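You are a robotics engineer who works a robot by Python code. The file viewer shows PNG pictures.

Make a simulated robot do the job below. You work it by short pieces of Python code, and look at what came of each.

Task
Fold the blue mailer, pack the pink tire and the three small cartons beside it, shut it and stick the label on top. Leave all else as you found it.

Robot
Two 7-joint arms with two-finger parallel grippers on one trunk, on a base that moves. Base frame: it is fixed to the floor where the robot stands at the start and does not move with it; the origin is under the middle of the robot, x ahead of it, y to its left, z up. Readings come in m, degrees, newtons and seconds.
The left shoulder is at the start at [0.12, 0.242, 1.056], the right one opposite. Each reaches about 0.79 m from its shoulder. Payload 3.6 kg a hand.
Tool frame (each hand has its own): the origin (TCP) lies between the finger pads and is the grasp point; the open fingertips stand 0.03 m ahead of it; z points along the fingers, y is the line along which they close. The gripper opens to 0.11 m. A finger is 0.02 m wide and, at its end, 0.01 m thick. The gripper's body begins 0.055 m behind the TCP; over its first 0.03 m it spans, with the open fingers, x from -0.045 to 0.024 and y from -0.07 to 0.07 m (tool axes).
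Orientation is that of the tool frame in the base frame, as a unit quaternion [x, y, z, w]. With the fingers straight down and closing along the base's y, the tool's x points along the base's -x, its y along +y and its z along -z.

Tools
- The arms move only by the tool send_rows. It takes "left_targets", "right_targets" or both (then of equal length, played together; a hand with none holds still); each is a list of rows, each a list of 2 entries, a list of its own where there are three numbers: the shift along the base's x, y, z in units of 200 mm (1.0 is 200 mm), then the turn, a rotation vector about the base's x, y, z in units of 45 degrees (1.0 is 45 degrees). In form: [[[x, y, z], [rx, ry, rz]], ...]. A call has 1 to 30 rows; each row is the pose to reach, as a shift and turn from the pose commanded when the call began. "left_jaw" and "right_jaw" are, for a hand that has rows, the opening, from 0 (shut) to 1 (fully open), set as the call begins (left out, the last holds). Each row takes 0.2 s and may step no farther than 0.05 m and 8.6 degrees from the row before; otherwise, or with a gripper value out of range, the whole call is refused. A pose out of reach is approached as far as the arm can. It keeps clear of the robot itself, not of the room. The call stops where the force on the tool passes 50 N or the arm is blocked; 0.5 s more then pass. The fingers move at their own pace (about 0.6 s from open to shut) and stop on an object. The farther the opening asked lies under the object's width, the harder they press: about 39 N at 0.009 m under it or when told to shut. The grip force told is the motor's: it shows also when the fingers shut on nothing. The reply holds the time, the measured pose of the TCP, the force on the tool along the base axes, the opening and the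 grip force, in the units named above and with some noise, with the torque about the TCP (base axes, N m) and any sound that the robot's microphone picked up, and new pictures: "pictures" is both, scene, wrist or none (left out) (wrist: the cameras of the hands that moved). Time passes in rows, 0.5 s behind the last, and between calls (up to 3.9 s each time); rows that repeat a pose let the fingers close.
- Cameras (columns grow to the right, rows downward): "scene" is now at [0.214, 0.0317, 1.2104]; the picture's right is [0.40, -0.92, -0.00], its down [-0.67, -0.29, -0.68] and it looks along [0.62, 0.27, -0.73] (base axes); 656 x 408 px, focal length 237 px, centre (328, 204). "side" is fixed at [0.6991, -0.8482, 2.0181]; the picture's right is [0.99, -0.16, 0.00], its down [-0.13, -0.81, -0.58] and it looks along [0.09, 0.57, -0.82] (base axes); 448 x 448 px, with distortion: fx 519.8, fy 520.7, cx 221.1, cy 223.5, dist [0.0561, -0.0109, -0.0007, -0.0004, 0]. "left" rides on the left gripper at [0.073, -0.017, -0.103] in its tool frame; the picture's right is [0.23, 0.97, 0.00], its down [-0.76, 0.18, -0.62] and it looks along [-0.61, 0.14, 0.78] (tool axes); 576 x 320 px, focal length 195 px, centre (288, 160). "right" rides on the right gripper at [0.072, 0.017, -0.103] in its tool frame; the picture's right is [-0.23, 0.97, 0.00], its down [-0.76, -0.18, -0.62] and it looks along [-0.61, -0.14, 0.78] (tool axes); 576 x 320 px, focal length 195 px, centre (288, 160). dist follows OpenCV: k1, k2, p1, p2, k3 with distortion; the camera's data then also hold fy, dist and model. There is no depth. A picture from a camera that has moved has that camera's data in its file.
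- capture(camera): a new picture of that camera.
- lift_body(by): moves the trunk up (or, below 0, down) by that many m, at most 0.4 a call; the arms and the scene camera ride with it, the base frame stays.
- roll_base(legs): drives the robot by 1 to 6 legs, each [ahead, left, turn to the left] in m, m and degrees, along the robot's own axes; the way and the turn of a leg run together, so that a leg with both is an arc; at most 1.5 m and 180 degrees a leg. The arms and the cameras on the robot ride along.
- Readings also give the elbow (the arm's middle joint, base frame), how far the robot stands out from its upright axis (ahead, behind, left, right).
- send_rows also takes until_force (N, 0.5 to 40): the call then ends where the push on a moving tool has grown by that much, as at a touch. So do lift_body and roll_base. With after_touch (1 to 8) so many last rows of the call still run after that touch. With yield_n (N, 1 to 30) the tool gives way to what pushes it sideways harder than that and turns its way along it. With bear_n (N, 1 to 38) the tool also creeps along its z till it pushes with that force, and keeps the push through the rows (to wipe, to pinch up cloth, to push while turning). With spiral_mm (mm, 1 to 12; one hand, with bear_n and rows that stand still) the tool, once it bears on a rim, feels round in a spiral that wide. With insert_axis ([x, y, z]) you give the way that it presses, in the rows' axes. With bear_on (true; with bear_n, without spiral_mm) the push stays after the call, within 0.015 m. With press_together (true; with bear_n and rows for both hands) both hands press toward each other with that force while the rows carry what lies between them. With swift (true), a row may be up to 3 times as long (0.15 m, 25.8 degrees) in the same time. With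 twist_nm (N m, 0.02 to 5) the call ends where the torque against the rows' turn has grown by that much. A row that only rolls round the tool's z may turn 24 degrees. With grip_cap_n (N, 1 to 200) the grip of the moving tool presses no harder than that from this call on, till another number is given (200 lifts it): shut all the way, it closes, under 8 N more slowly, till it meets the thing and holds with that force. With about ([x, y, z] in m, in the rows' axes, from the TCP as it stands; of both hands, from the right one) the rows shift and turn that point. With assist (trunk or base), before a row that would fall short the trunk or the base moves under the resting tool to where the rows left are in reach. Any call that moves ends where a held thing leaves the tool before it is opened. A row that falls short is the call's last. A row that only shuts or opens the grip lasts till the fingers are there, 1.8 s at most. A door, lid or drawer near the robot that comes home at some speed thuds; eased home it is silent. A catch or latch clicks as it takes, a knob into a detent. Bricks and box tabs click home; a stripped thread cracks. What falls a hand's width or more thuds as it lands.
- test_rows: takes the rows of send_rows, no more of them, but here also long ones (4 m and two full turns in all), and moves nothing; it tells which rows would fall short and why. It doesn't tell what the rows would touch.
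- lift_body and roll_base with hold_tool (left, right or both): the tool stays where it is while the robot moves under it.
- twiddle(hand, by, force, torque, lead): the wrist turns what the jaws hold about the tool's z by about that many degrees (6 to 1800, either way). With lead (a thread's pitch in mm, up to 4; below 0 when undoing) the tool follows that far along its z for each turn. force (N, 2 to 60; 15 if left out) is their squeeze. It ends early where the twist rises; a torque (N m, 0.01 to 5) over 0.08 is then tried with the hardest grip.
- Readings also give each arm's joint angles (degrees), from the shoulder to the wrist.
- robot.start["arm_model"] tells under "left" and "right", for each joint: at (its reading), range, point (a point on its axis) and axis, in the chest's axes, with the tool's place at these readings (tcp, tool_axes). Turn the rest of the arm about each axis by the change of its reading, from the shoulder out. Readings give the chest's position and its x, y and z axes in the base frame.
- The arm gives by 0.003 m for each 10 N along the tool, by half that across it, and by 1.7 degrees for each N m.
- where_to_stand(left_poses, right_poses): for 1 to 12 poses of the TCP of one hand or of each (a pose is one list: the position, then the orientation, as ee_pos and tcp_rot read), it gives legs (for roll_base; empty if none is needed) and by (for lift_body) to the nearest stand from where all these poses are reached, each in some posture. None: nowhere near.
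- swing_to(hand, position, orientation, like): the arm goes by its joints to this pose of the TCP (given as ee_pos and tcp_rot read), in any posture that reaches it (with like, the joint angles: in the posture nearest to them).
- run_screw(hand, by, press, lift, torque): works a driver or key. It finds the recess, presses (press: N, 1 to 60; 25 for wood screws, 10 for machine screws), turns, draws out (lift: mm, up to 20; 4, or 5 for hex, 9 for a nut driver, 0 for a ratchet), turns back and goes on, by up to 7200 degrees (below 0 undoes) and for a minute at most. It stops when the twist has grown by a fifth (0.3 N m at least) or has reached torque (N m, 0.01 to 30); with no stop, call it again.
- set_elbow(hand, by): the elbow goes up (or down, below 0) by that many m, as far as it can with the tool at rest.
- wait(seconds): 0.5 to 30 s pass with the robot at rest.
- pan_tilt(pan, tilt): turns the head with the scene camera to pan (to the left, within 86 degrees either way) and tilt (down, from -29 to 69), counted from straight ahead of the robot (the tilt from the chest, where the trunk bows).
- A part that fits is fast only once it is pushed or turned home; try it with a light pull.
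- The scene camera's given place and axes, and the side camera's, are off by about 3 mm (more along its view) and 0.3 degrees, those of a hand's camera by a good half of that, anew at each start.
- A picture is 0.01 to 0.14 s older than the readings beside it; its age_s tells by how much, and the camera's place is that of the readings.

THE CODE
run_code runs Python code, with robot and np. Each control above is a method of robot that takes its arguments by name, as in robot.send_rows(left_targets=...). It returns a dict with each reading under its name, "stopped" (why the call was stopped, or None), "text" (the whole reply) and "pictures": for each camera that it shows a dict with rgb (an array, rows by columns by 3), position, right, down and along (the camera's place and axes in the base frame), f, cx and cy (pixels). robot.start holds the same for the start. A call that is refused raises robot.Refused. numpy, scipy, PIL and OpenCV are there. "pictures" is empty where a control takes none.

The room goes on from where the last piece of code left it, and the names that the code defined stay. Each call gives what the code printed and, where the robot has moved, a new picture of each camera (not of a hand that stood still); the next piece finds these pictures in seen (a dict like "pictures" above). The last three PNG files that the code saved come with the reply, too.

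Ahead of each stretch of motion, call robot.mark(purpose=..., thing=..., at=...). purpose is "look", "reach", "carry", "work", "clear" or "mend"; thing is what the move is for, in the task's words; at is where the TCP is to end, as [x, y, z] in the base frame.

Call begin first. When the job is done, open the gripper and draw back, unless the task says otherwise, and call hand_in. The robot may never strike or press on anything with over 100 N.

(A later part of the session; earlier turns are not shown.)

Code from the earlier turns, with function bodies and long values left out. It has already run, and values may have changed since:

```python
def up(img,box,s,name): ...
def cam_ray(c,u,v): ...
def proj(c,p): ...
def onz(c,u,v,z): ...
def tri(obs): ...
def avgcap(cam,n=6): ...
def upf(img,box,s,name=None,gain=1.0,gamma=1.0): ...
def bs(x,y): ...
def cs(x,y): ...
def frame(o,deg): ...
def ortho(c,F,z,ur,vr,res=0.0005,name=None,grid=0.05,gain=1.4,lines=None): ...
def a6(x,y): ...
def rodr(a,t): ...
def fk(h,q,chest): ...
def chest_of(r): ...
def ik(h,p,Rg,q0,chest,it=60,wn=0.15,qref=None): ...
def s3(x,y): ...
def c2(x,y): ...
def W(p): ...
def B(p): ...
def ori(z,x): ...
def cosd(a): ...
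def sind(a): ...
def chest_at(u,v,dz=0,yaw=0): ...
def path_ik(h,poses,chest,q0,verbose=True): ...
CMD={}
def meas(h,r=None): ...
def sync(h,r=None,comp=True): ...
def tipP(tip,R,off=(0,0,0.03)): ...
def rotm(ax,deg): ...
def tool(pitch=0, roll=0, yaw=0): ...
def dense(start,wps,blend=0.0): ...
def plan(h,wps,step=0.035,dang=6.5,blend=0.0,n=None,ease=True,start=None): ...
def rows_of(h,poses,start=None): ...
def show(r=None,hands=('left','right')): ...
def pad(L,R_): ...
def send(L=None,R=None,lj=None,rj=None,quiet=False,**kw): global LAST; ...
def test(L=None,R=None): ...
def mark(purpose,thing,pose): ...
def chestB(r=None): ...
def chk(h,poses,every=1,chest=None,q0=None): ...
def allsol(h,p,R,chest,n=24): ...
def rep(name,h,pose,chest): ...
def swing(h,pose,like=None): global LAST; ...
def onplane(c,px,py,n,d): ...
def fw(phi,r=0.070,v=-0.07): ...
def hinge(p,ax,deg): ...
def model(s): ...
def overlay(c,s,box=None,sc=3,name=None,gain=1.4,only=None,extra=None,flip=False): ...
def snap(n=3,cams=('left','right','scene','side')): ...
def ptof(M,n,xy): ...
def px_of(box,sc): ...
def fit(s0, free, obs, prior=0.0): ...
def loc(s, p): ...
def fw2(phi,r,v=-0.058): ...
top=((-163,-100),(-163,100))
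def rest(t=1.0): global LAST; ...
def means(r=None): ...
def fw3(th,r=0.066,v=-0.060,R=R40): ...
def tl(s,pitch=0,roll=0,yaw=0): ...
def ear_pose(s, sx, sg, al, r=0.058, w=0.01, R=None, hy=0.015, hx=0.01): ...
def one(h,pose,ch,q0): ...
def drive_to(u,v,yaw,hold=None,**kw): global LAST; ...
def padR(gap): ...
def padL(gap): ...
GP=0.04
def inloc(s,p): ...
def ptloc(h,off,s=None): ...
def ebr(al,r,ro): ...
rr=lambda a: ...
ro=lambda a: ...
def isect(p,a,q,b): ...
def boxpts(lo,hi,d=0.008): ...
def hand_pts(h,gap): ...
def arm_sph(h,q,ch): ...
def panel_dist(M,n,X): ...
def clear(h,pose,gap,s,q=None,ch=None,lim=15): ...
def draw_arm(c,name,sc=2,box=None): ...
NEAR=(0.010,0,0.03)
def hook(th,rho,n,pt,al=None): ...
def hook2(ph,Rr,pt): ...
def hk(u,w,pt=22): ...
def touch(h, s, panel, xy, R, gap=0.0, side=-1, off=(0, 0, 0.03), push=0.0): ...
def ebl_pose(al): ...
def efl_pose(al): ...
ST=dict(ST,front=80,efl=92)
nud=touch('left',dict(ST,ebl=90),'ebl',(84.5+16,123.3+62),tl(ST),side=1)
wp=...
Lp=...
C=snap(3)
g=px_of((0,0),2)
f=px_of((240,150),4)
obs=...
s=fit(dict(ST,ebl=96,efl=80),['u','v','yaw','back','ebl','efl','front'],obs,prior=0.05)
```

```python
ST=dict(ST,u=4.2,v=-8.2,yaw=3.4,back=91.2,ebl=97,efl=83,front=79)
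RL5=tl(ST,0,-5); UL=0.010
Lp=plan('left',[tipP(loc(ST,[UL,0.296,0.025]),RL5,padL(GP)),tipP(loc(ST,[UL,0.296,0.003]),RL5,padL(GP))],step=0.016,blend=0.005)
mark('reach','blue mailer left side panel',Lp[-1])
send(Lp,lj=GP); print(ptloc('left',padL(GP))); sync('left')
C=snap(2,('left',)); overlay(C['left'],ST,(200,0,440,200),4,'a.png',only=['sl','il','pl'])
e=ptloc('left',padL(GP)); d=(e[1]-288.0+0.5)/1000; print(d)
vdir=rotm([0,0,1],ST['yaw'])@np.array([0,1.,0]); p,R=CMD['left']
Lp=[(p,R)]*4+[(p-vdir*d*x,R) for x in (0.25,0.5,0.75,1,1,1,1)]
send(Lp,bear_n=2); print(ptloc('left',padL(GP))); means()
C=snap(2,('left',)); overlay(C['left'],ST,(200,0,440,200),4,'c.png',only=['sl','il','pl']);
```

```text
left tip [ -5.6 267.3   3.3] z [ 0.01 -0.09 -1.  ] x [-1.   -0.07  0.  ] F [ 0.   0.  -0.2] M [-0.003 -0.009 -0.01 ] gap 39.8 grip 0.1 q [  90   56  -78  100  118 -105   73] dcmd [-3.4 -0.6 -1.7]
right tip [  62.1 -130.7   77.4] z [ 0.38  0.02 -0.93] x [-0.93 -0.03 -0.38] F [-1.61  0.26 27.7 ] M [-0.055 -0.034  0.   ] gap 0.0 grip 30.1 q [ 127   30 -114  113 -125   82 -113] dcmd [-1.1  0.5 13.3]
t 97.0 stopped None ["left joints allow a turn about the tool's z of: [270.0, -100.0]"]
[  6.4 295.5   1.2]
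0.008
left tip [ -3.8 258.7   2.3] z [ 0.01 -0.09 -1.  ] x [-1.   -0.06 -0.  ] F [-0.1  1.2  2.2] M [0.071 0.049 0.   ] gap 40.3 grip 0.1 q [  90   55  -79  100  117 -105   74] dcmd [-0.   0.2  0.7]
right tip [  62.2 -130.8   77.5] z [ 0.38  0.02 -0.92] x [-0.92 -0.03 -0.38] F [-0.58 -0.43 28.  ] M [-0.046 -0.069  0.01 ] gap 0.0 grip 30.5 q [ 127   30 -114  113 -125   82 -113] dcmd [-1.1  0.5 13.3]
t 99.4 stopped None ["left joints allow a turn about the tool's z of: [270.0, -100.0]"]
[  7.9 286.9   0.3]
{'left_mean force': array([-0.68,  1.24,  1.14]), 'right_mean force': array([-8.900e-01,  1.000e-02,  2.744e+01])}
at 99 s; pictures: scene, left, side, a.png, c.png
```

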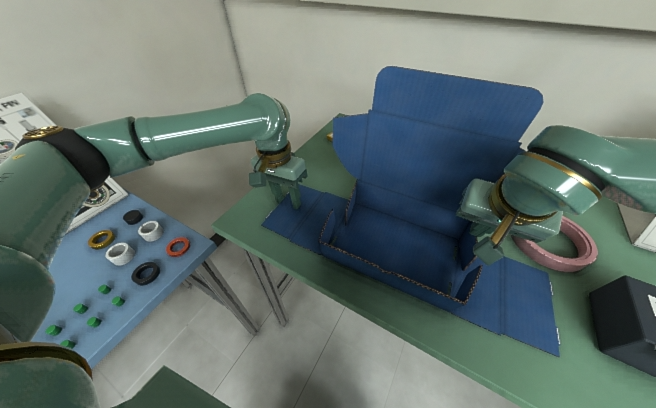

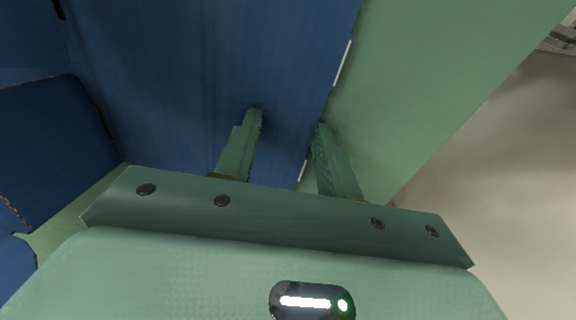

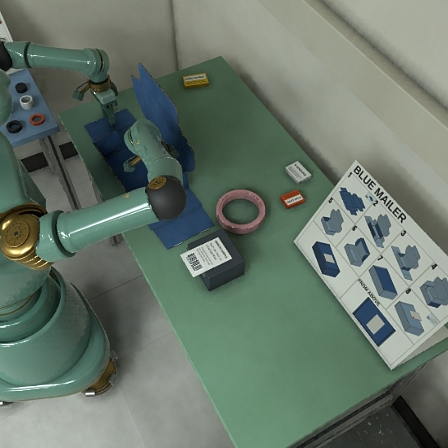

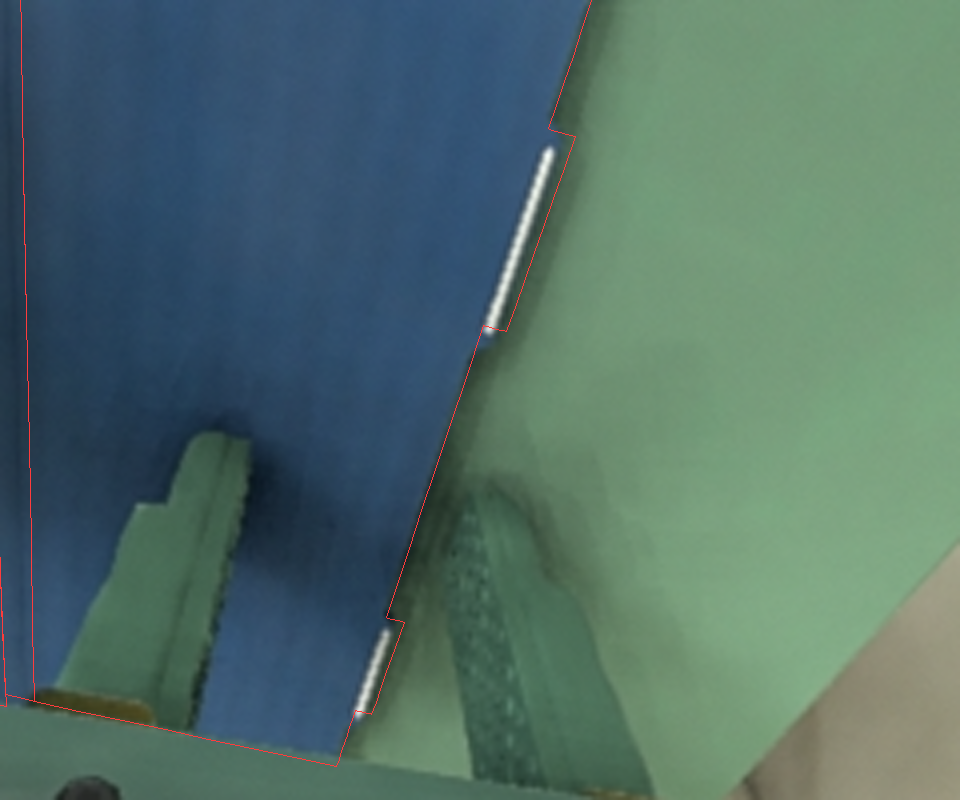

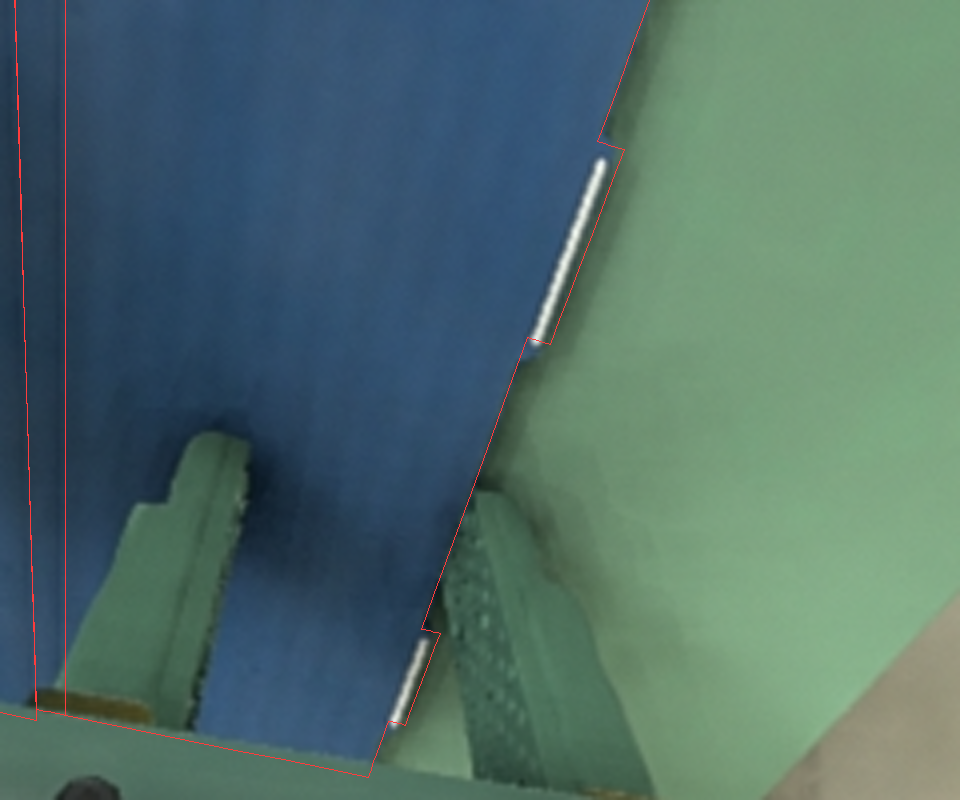

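```python
def chainE(sig,phi,r=76.0,face=-1.2):
    a=sig+phi
    return np.array([126+79*cosd(sig)+7*cosd(sig+phi/2)+r*cosd(a)-face*sind(a), 1.5+79*sind(sig)+7*sind(sig+phi/2)+r*sind(a)+face*cosd(a)])/1000
sync('left',comp=False); p,R=CMD['left']; e0=inloc(ST,p+R@np.array(padL(GP))); OFF=e0[1:]-chainE(0,0)-[0.0002,0.0003]; print(OFF)
def sideL(sig,phi,r,ro,pt=0,gap=GP,off=None):
    e=chainE(sig,phi,r)+OFF; return tipP(loc(ST,[UL,e[0],e[1]]),tl(ST,pt,ro),off or padL(gap))
Lp=[sideL(0,-0.3,74.5,-5),sideL(0,-0.3,73,-5),sideL(0,0,72.5,-5),sideL(0,1.5,72.3,-5),sideL(0,4,72.3,-5),sideL(0,7,72.3,-5.5),sideL(0,11,72.5,-6),sideL(0,16,72.7,-6.5),sideL(0,22,73,-7),sideL(0,28,73.3,-7.5),sideL(0,34,73.5,-8)]
mark('work','blue mailer left side wall',Lp[-1])
send(Lp+[Lp[-1]]*2); means(); print(ptloc('left',padL(GP)))
C=snap(2); s=dict(ST,pl=17,il=17)
overlay(C['scene'],s,(240,150,500,330),4,'a.png'); overlay(C['left'],s,None,2,'c.png',only=['ebl','efl','front','sl','il','pl','back','dl']);
```

```text
[-0.00134078 -0.00030584]
left tip [ -2.5 249.4  47. ] z [ 0.01 -0.13 -0.99] x [-1.   -0.06 -0.  ] F [-1.28  6.2   1.3 ] M [0.26  0.045 0.02 ] gap 40.6 grip 3.0 q [  96   55  -78  101  125 -109   77] dcmd [-1.7  5.1  0.6]
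right tip [  62.2 -131.    77.5] z [ 0.38  0.02 -0.92] x [-0.92 -0.03 -0.38] F [-0.37 -1.04 28.7 ] M [-0.096 -0.061 -0.02 ] gap 0.0 grip 30.7 q [ 127   30 -114  113 -125   82 -113] dcmd [-1.   0.4 13.3]
t 102.1 stopped None ["left joints allow a turn about the tool's z of: [280.0, -100.0]"]
{'left_mean force': array([-1.23,  6.52,  1.78]), 'right_mean force': array([-0.29, -1.9 , 28.08])}
[  8.6 277.4  44. ]
at 102 s; pictures: scene, left, side, a.png, c.png
```

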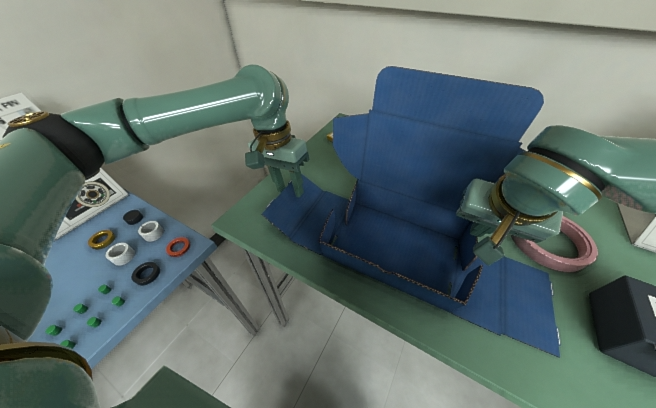

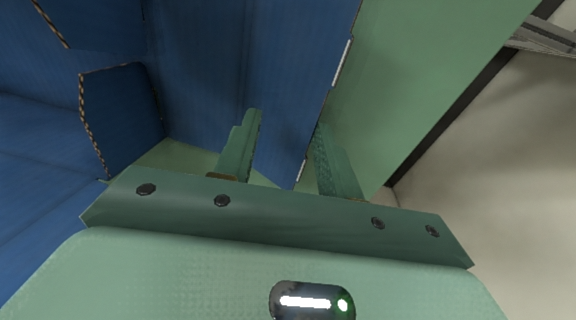

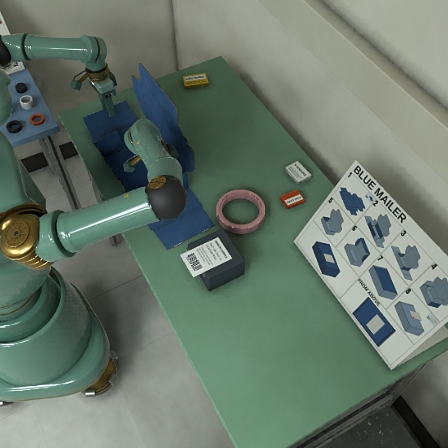

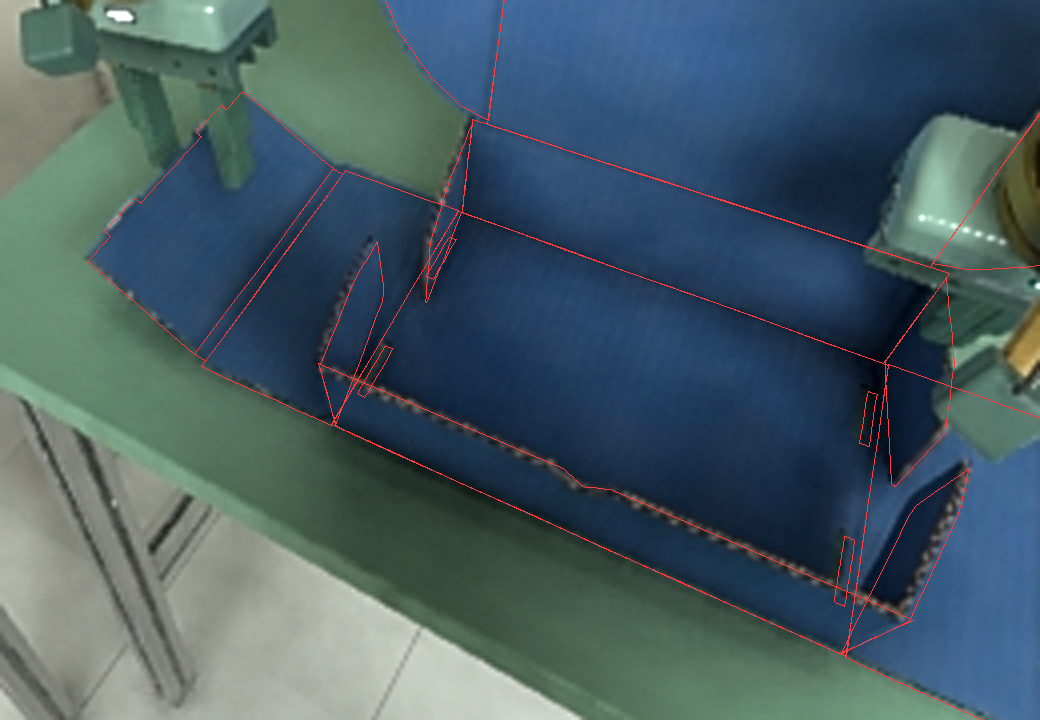

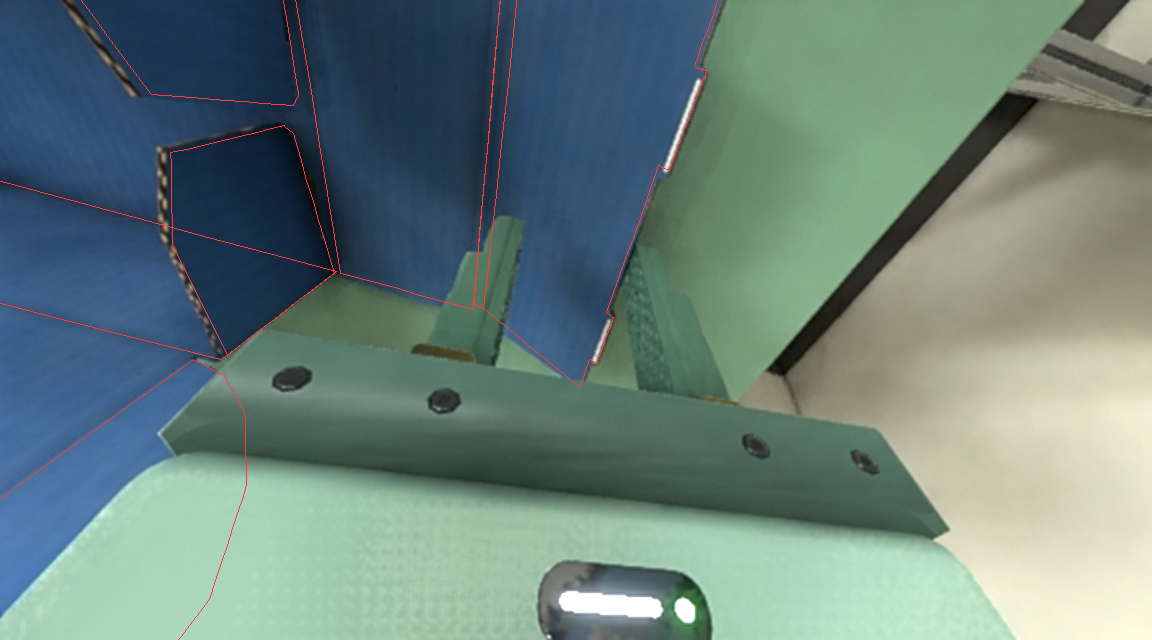

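```python
OFF=np.array([0.0005,0.0])
key=[(0,40,73,-8.5,0),(0,50,71,-10,0),(0,60,67,-10,0),(2,69,63.5,-10,1),(10,72,63,-10,2),(20,73,63,-10,3),(32,74,63,-10,4),(45,76,63,-10,4)]
Lp=plan('left',[sideL(*k) for k in key],step=0.011,dang=4,blend=0.006)
print(len(Lp),[clear('left',sideL(*k),GP,dict(ST,sl=k[0],pl=k[1]/2,il=k[1]/2)) for k in key])
send(Lp+[Lp[-1]]*2); means(); print(ptloc('left',padL(GP)))
C=snap(2); s=dict(ST,sl=45,pl=38,il=38)
overlay(C['scene'],s,(240,130,500,310),4,'a.png'); overlay(C['left'],s,None,2,'c.png',only=['ebl','efl','front','sl','il','pl','back','dl']);
```

```text
15 [{'fing-il': -1}, {'fing-il': -1}, {'fing-il': -1}, {'fing-il': -1}, {'fing-il': 0}, {'fing-il': 0}, {'fing-il': 0}, {'fing-il': 0}]
left tip [  4.5 124.9 121.5] z [ 0.08 -0.17 -0.98] x [-0.99 -0.07 -0.07] F [-0.31  1.81  1.5 ] M [ 0.077  0.036 -0.05 ] gap 40.1 grip 1.2 q [ 107   41  -80  106  130 -109   96] dcmd [-1.9  0.6 -1.2]
right tip [  62.2 -131.    77.4] z [ 0.38  0.02 -0.93] x [-0.92 -0.03 -0.38] F [-1.35 -1.11 29.5 ] M [-0.077 -0.036 -0.01 ] gap 0.0 grip 30.8 q [ 127   30 -114  113 -125   82 -113] dcmd [-1.   0.3 13.3]
t 105.6 stopped None ["left joints allow a turn about the tool's z of: [300.0, -120.0]"]
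{'left_mean force': array([0.57, 1.64, 1.57]), 'right_mean force': array([-0.77, -0.47, 27.78])}
[  8.2 152.5 117.8]
at 106 s; pictures: scene, left, side, a.png, c.png
```

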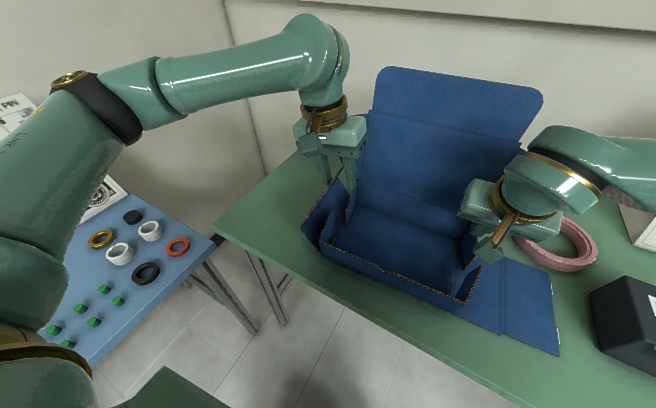

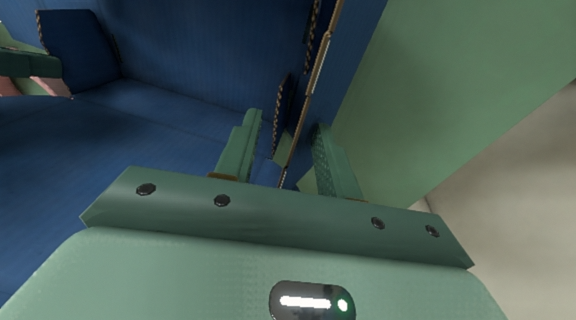

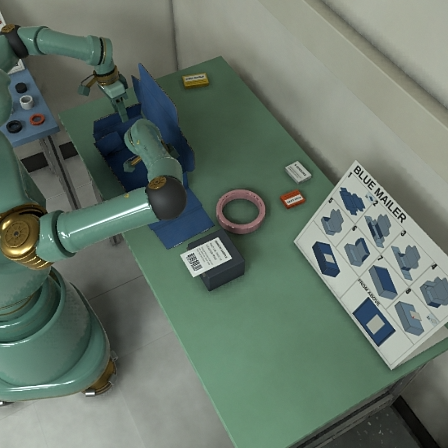

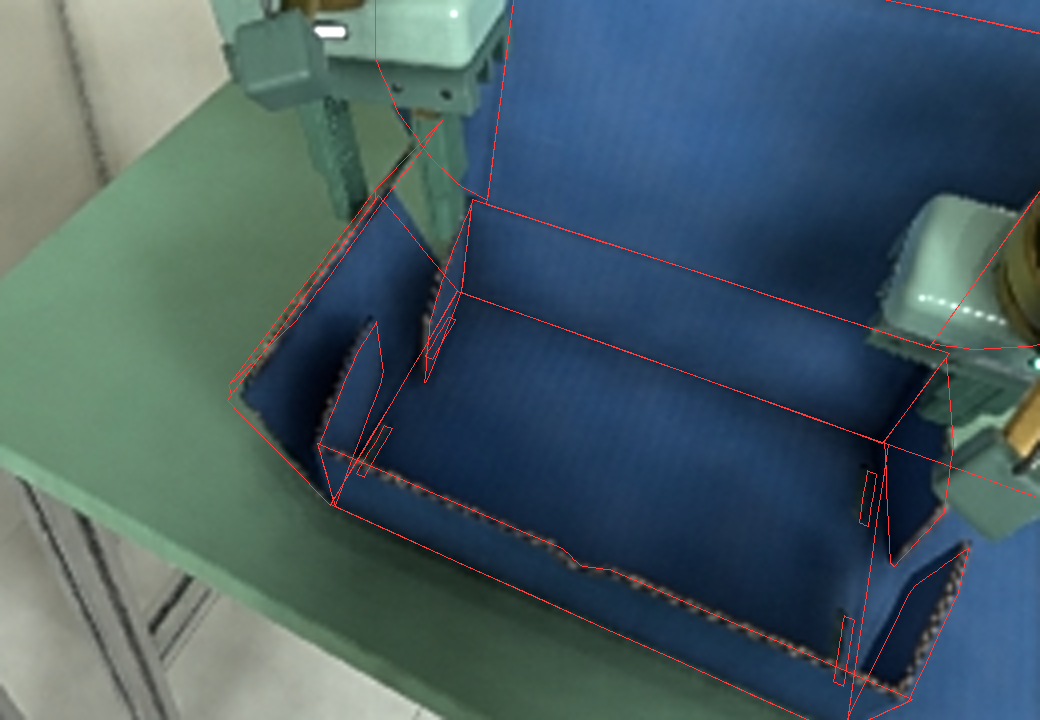

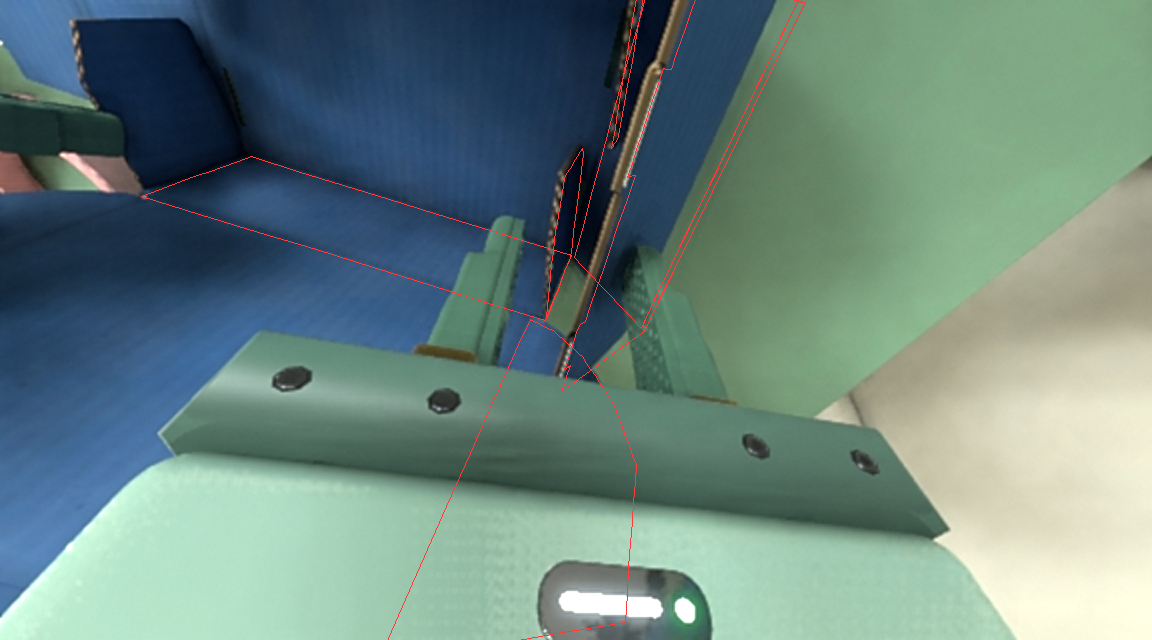

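```python
key=[(58,77,62,-10,4),(70,78,62,-10,4),(80,80,61,-8,4),(88,83,60,-4,4),(91,87,59,0,4)]
Lp=plan('left',[sideL(*k) for k in key],step=0.011,dang=4,blend=0.006)
send(Lp+[Lp[-1]]*2); means(); print(ptloc('left',padL(GP)))
C=snap(2); s=dict(ST,sl=90,pl=43.5,il=43.5)
overlay(C['scene'],s,(240,130,500,310),4,'a.png'); overlay(C['left'],s,None,2,'c.png',only=['ebl','efl','front','sl','il','pl','back']);
```

```text
left tip [10.8 34.4 90.5] z [ 0.07  0.   -1.  ] x [-1.   -0.06 -0.07] F [0.2  1.74 2.5 ] M [ 0.089  0.011 -0.02 ] gap 40.1 grip 0.8 q [ 110   21  -89   98  126 -110  109] dcmd [-1.1  0.9  1.4]
right tip [  62.4 -130.9   77.6] z [ 0.38  0.02 -0.92] x [-0.92 -0.03 -0.38] F [-0.25  0.2  28.1 ] M [-0.084 -0.055  0.   ] gap 0.0 grip 29.8 q [ 127   30 -114  113 -125   82 -113] dcmd [-0.9  0.5 13.4]
t 108.3 stopped None ["left joints allow a turn about the tool's z of: [310.0, -110.0]"]
{'left_mean force': array([0.48, 1.46, 3.18]), 'right_mean force': array([-0.25, -0.21, 28.49])}
[ 9.1 62.1 90.1]
at 108 s; pictures: scene, left, side, a.png, c.png
```

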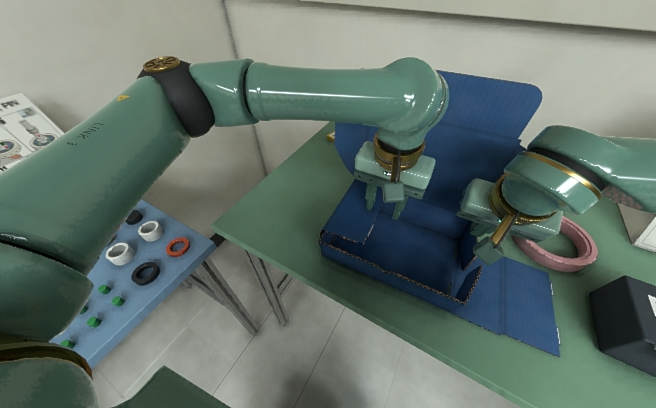

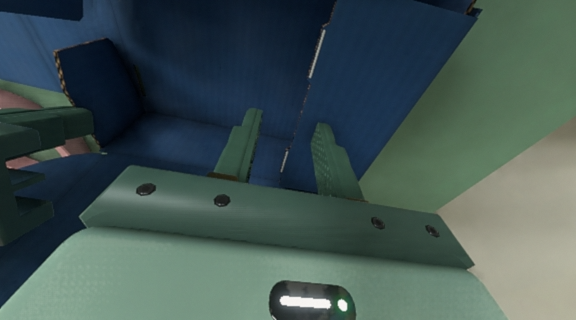

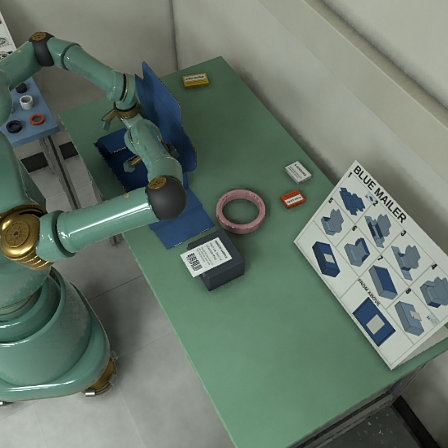

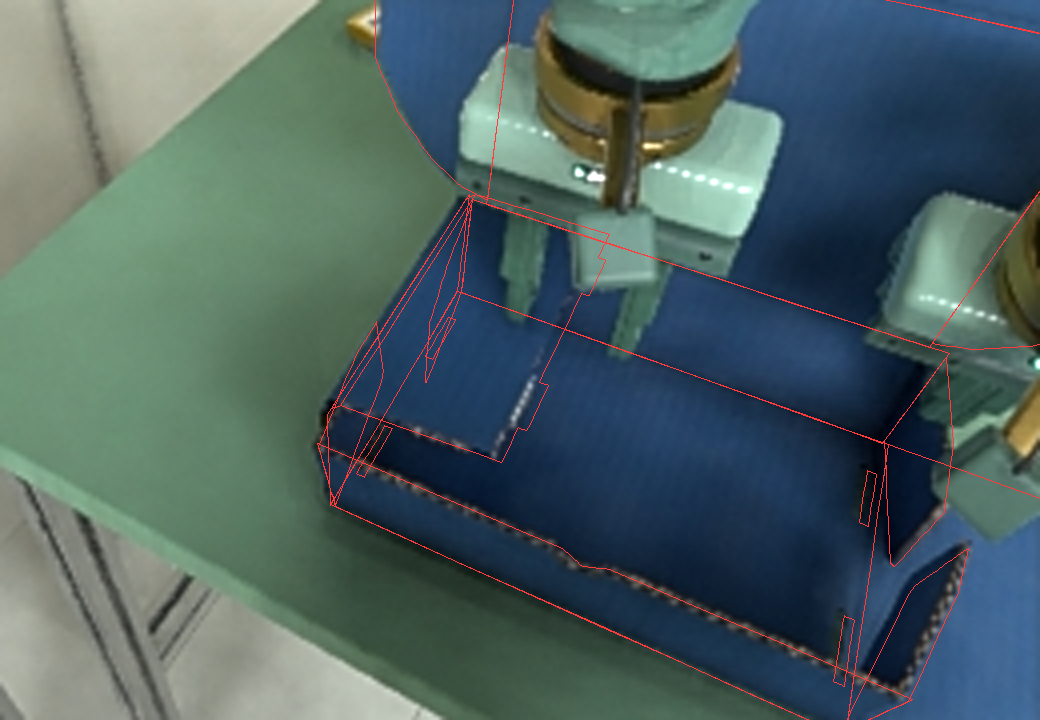

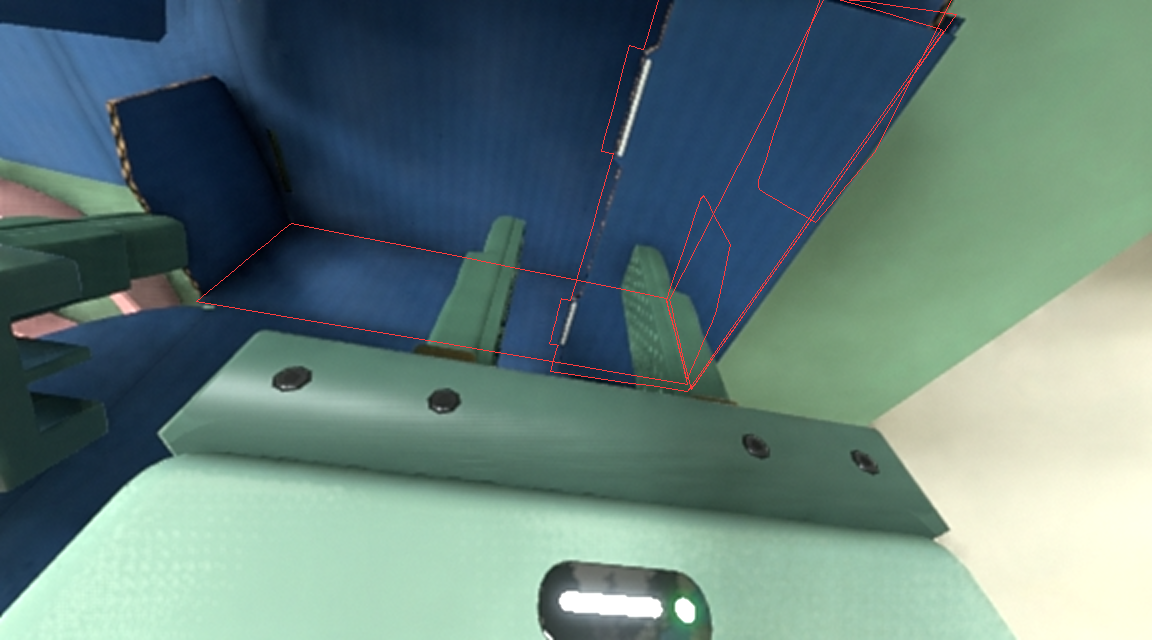

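```python
G2=0.020; BK=(0,G2/2+0.009,0.029)
def inL(v,w,ro,pt=4): return tipP(loc(ST,[UL,v/1000,w/1000]),tl(ST,pt,ro),BK)
def arcI(be,r,Hh):
    return Hh[0]-r*cosd(be)-1.5*sind(be), Hh[1]-r*sind(be)+1.5*cosd(be)
p,R=CMD['left']; print(np.round(inloc(ST,p+R@np.array(BK))*1000,1))
key=[inL(*arcI(10,59,(120,85)),1),inL(*arcI(22,60,(120,84.5)),2),inL(*arcI(35,60,(120,84)),3),inL(*arcI(48,60,(119.5,83)),5),inL(*arcI(60,60,(119.5,82)),7)]
Lp=[CMD['left']]+plan('left',key,step=0.009,blend=0.005)
mark('work','blue mailer left inner wall',inL(118,22,15))
send(Lp+[Lp[-1]]*2,lj=G2); means(); print(ptloc('left',BK))
C=snap(2); s=dict(ST,sl=90,pl=75,il=75)
overlay(C['scene'],s,(280,160,420,280),8,'a.png',only=['il','sl','front']); overlay(C['left'],s,None,2,'c.png',only=['front','sl','il','pl','back']);
```

```text
[ 9.9 60.3 89.7]
left tip [12.9 45.6 58.2] z [ 0.07  0.1  -0.99] x [-1.   -0.06 -0.08] F [ 0.42  0.28 11.5 ] M [0.241 0.02  0.01 ] gap 18.3 grip 0.7 q [ 108   20  -93   97  123 -112  110] dcmd [-0.1 -0.1  3.4]
right tip [  66.1 -129.2   77.9] z [ 0.39  0.03 -0.92] x [-0.92 -0.04 -0.39] F [ 0.56 -0.2   5.1 ] M [0.013 0.006 0.02 ] gap 0.0 grip 30.4 q [ 127   30 -114  113 -125   82 -113] dcmd [ 2.6  2.  13.6]
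t 110.9 stopped stopped in row 10 (left hand): the force on the tool passed its limit at 52 N (the readings are from after the stop); the commanded pose is now the measured one ["left joints allow a turn about the tool's z of: [310.0, -100.0]", 'stops so far: 1, the hardest at 52 N', 'stopped in row 10 (left hand): the force on the tool passed its limit at 52 N (the readings are from after the stop); the commanded pose is now the measured one']
{}
[11.7 72.  60.7]
at 112 s; hardest force stop 52 N; pictures: scene, left, side, a.png, c.png
```

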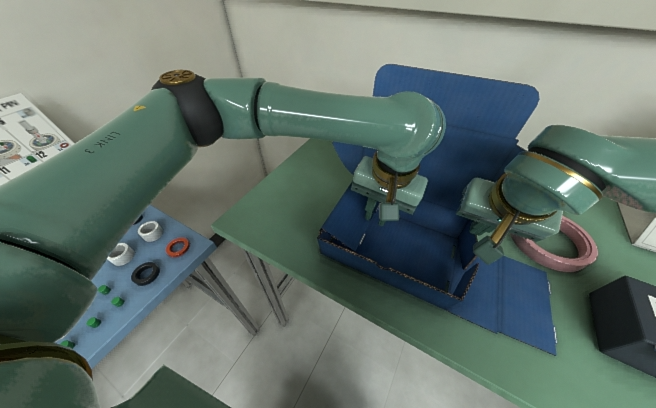

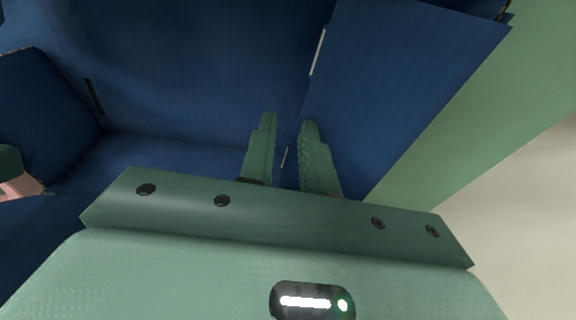

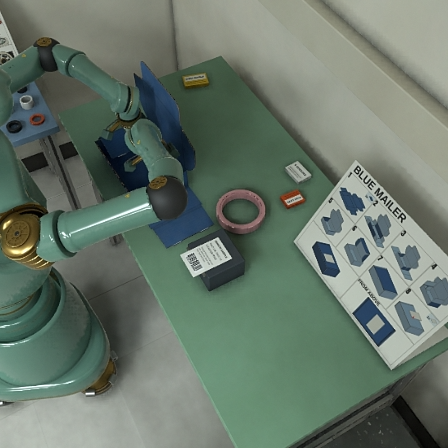

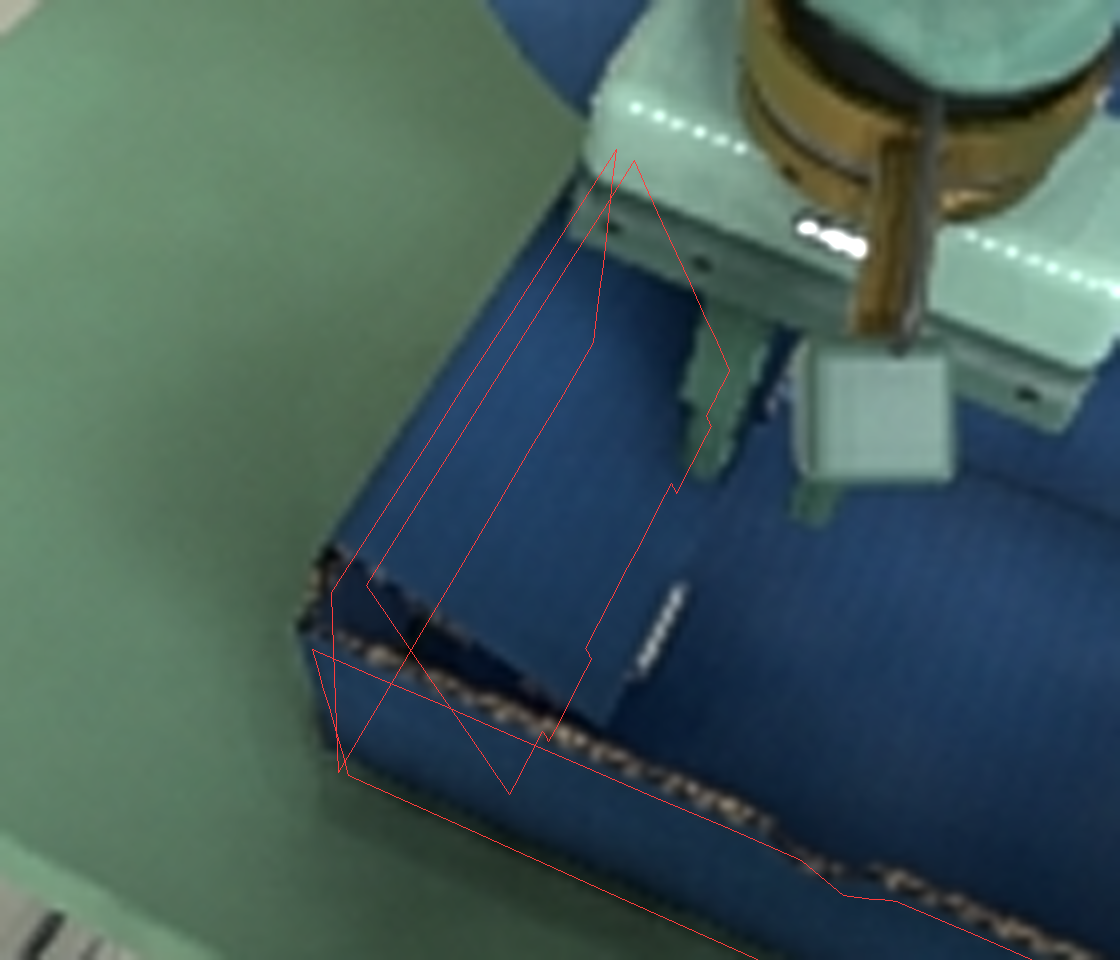

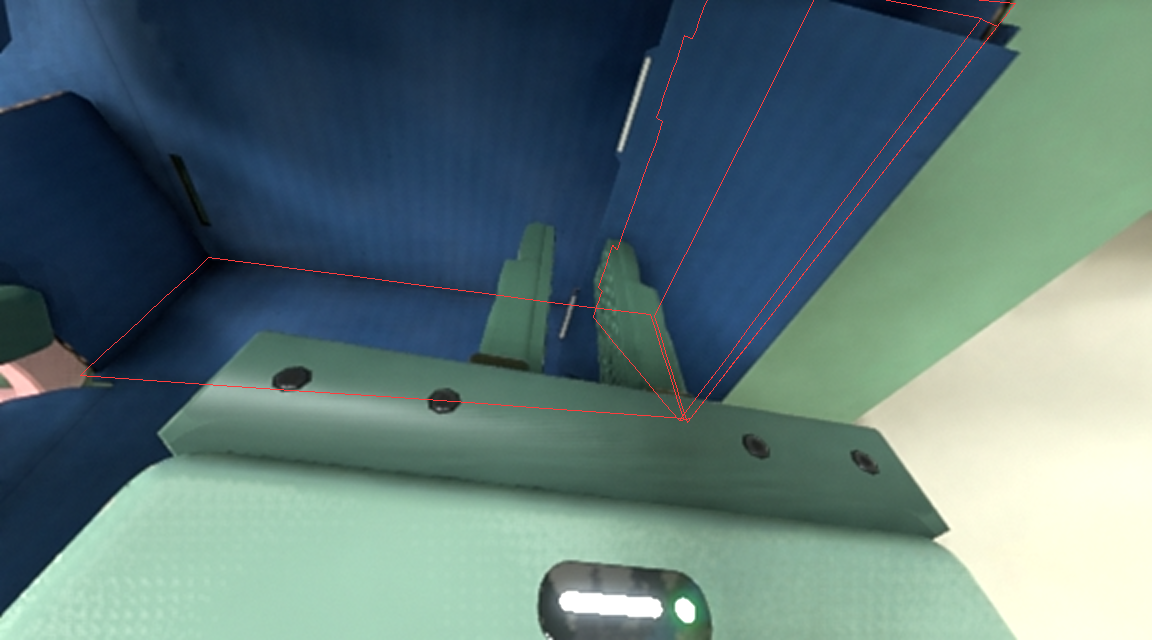

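```python
for h in CMD: sync(h,comp=False)
C=snap(4)
g=px_of((0,0),2); f=px_of((280,160),8)
upf(C['right']['rgb'],(0,0,576,320),2,'a.png',1.8)
upf(C['left']['rgb'],(400,0,540,80),8,'b.png',2.2)
upf(C['side']['rgb'],(85,95,175,175),12,'c.png',1.8);
```

```text
at 113 s; pictures: a.png, b.png, c.png
```

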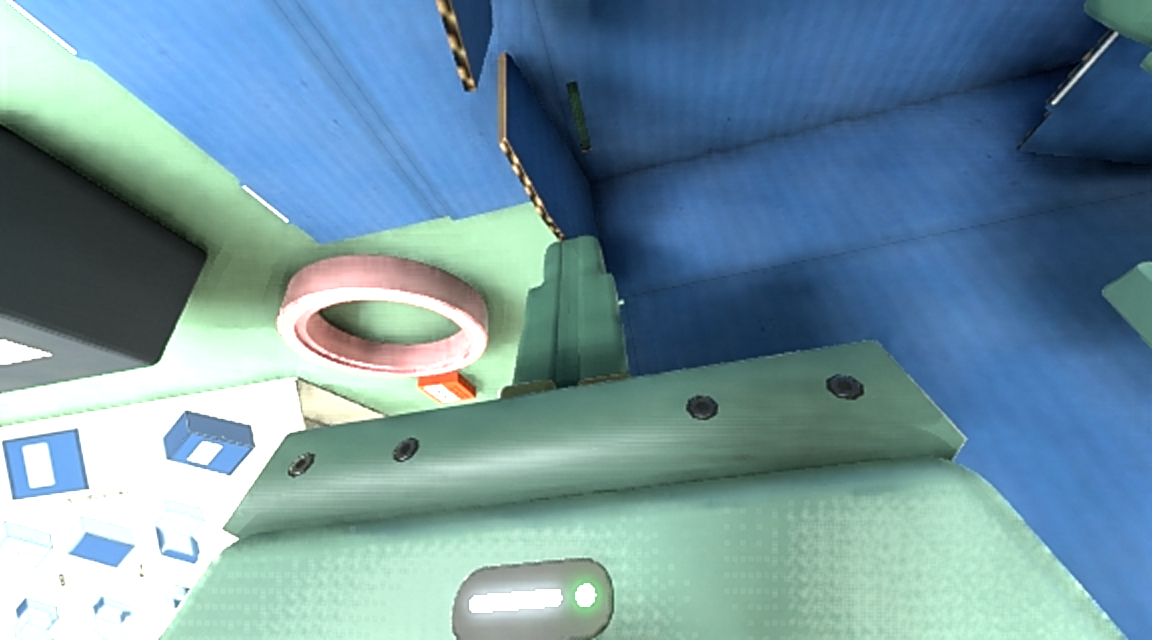

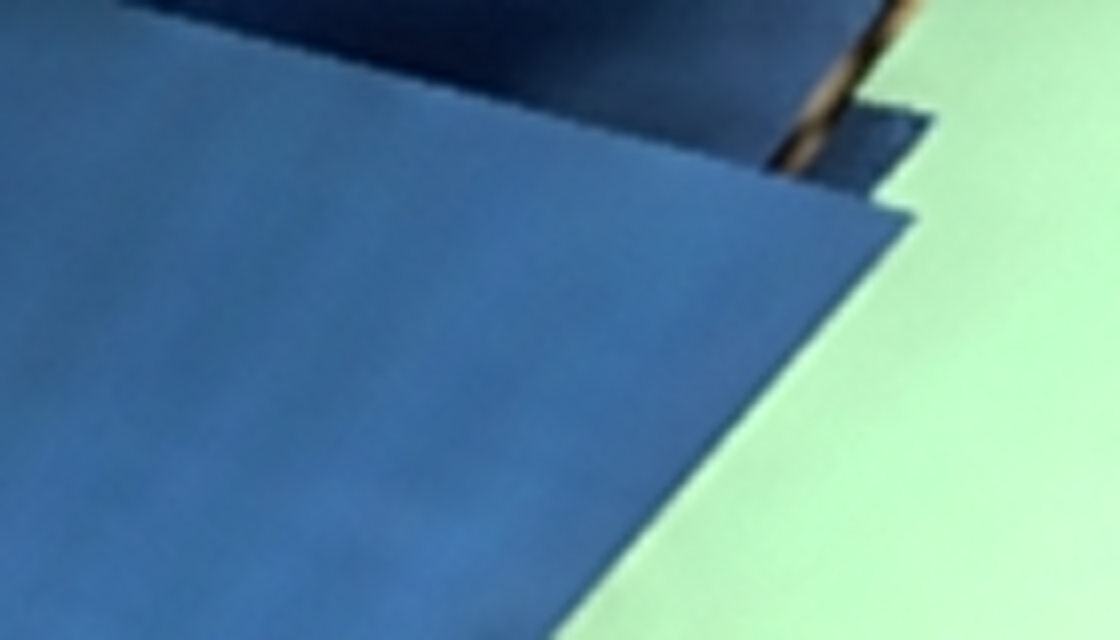

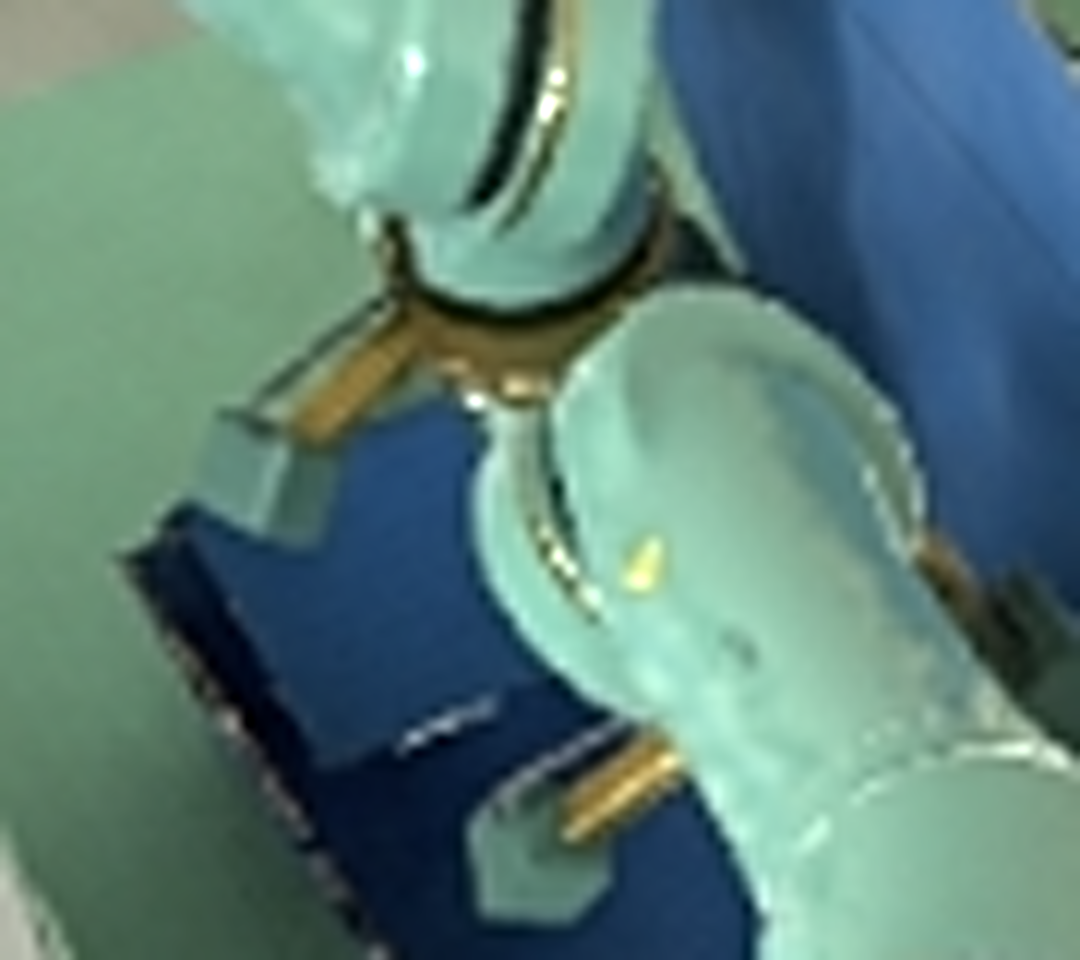

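```python
k8=px_of((400,0),8)
obs=[(C['left'],k8(935,117),'sl',(-85,205,0)),(C['left'],k8(915,215),'il',(-81.3,212,0)),(C['left'],k8(550,635),'il',(-81,212,0),(81,212,0)),(C['left'],g(800,310),'il',(-81,212,0),(81,212,0)),(C['left'],k8(300,45),'il',(-81.3,212,0),(-79,288,0)),
(C['left'],g(647,58),'il',(-57,290,0.5)),(C['left'],g(620,151),'il',(-32,290,0.5)),(C['left'],g(561,337),'il',(57,290,0.5)),(C['left'],k8(840,80),'efl',4,5),
(C['left'],g(175,155),'base',(27.5,-120.3,3)),(C['left'],g(205,224),'base',(62,-120.3,3)),
(C['right'],g(572,83),'base',(27.5,-120.3,3)),(C['right'],g(586,150),'base',(62,-120.3,3)),(C['right'],g(319,243),'ir',10),(C['right'],g(1018,150),'il',10),(C['right'],g(1053,103),'il',(57,290,0.5)),(C['right'],g(900,242),'back',(162.5,-100,3),(162.5,100,3)),(C['right'],g(503,144),'ebr',3),(C['right'],g(470,90),'efr',3),
(C['scene'],f(560,735),'front',*top),(C['scene'],f(1000,920),'front',*top),(C['scene'],f(305,625),'front',1,2)][:-1]
ST=fit(dict(ST,sl=88,pl=20,il=100,efl=90),['u','v','yaw','back','front','sl','pl','il','ebr','efr'],obs,prior=0.01)
M=model(ST)
for n,pt in (('sl',(0,205)),('il',(0,212)),('il',(0,288)),('efl',4),('ebl',4)): print(n,np.round(inloc(ST,ptof(M,n,pt))*1000,1))
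print(ptloc('left',BK),ptloc('right',NEAR))
overlay(C['left'],ST,(250,0,560,220),4,'c.png',only=['front','sl','il','pl','efl','ebl']);
```

```text
{'u': 6.4, 'v': -2.8, 'yaw': 3.0, 'back': 90.0, 'front': 82.0, 'sl': 90.5, 'pl': 29.1, 'il': 88.2, 'ebr': 75.4, 'efr': 76.6} res [-0.7  1.5 -1.  -1.1 -1.   1.9 -0.3 -0.4  1.5 -0.4 -0.6  0.5 -0.2  0.
 -1.5  2.4 -0.   3.1 -1.  -1.3  0.2 -0.7  0.7 -0.5  1.4  0.4  3.4 -0.5
  0.7  0.1  0.2 -0.  -4.3 -1.3 -0.7]
sl [  0.  125.3  80.5]
il [ -0.  121.8  86.6]
il [-0.  54.6 51.1]
efl [-44.6 123.3  80.8]
ebl [ 34.4 117.1  74.5]
[ 8.7 66.8 60.7] [  43.8 -129.3   73.7]
at 113 s; pictures: c.png
```

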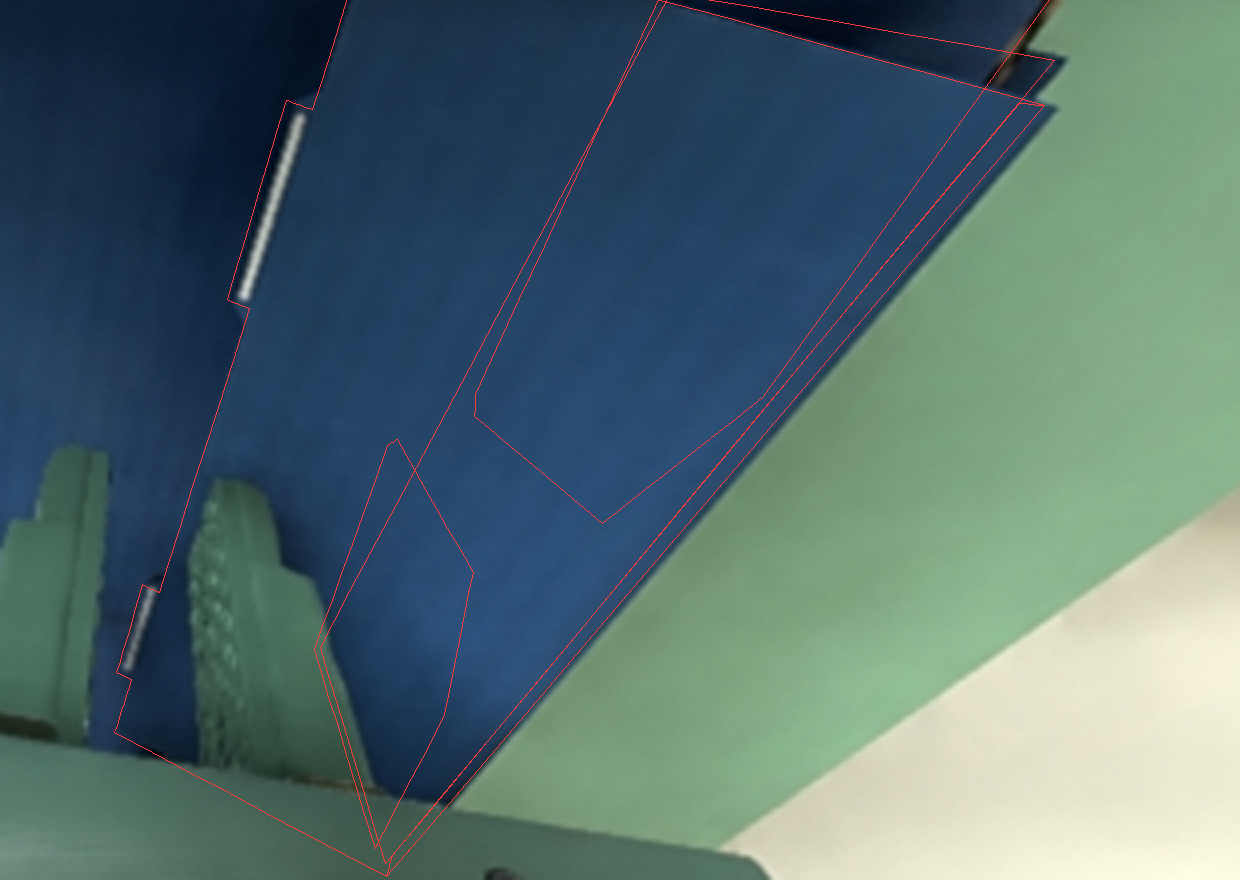

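```python
C['scene']=avgcap('scene',12); C['left']=avgcap('left',8)
a=upf(C['scene']['rgb'],(310,215,370,265),16,'a.png',3.0,0.8)
b=upf(C['left']['rgb'],(430,0,520,40),14,'b.png',3.5,0.8)
c=upf(C['left']['rgb'],(250,130,390,215),9,'c.png',3.0,0.8)
print(np.round(inloc(ST,B(C['left']['position']))*1000),np.round(inloc(ST,B(C['right']['position']))*1000),np.round(inloc(ST,B(C['scene']['position']))*1000))
s=fit(ST,['efl','front'],[(C['left'],k8(905,0),'efl',4,5),(C['left'],k8(785,168),'efl',4,5),(C['scene'],f(560,735),'front',*top)],prior=0.01)
```

```text
[-74.  19. 179.] [ -67. -113.  172.] [-306.   -6.  432.]
{'efl': 88.9, 'front': 80.3} res [ 0.4 -0.2 -0. ]
at 113 s; pictures: a.png, b.png, c.png
```

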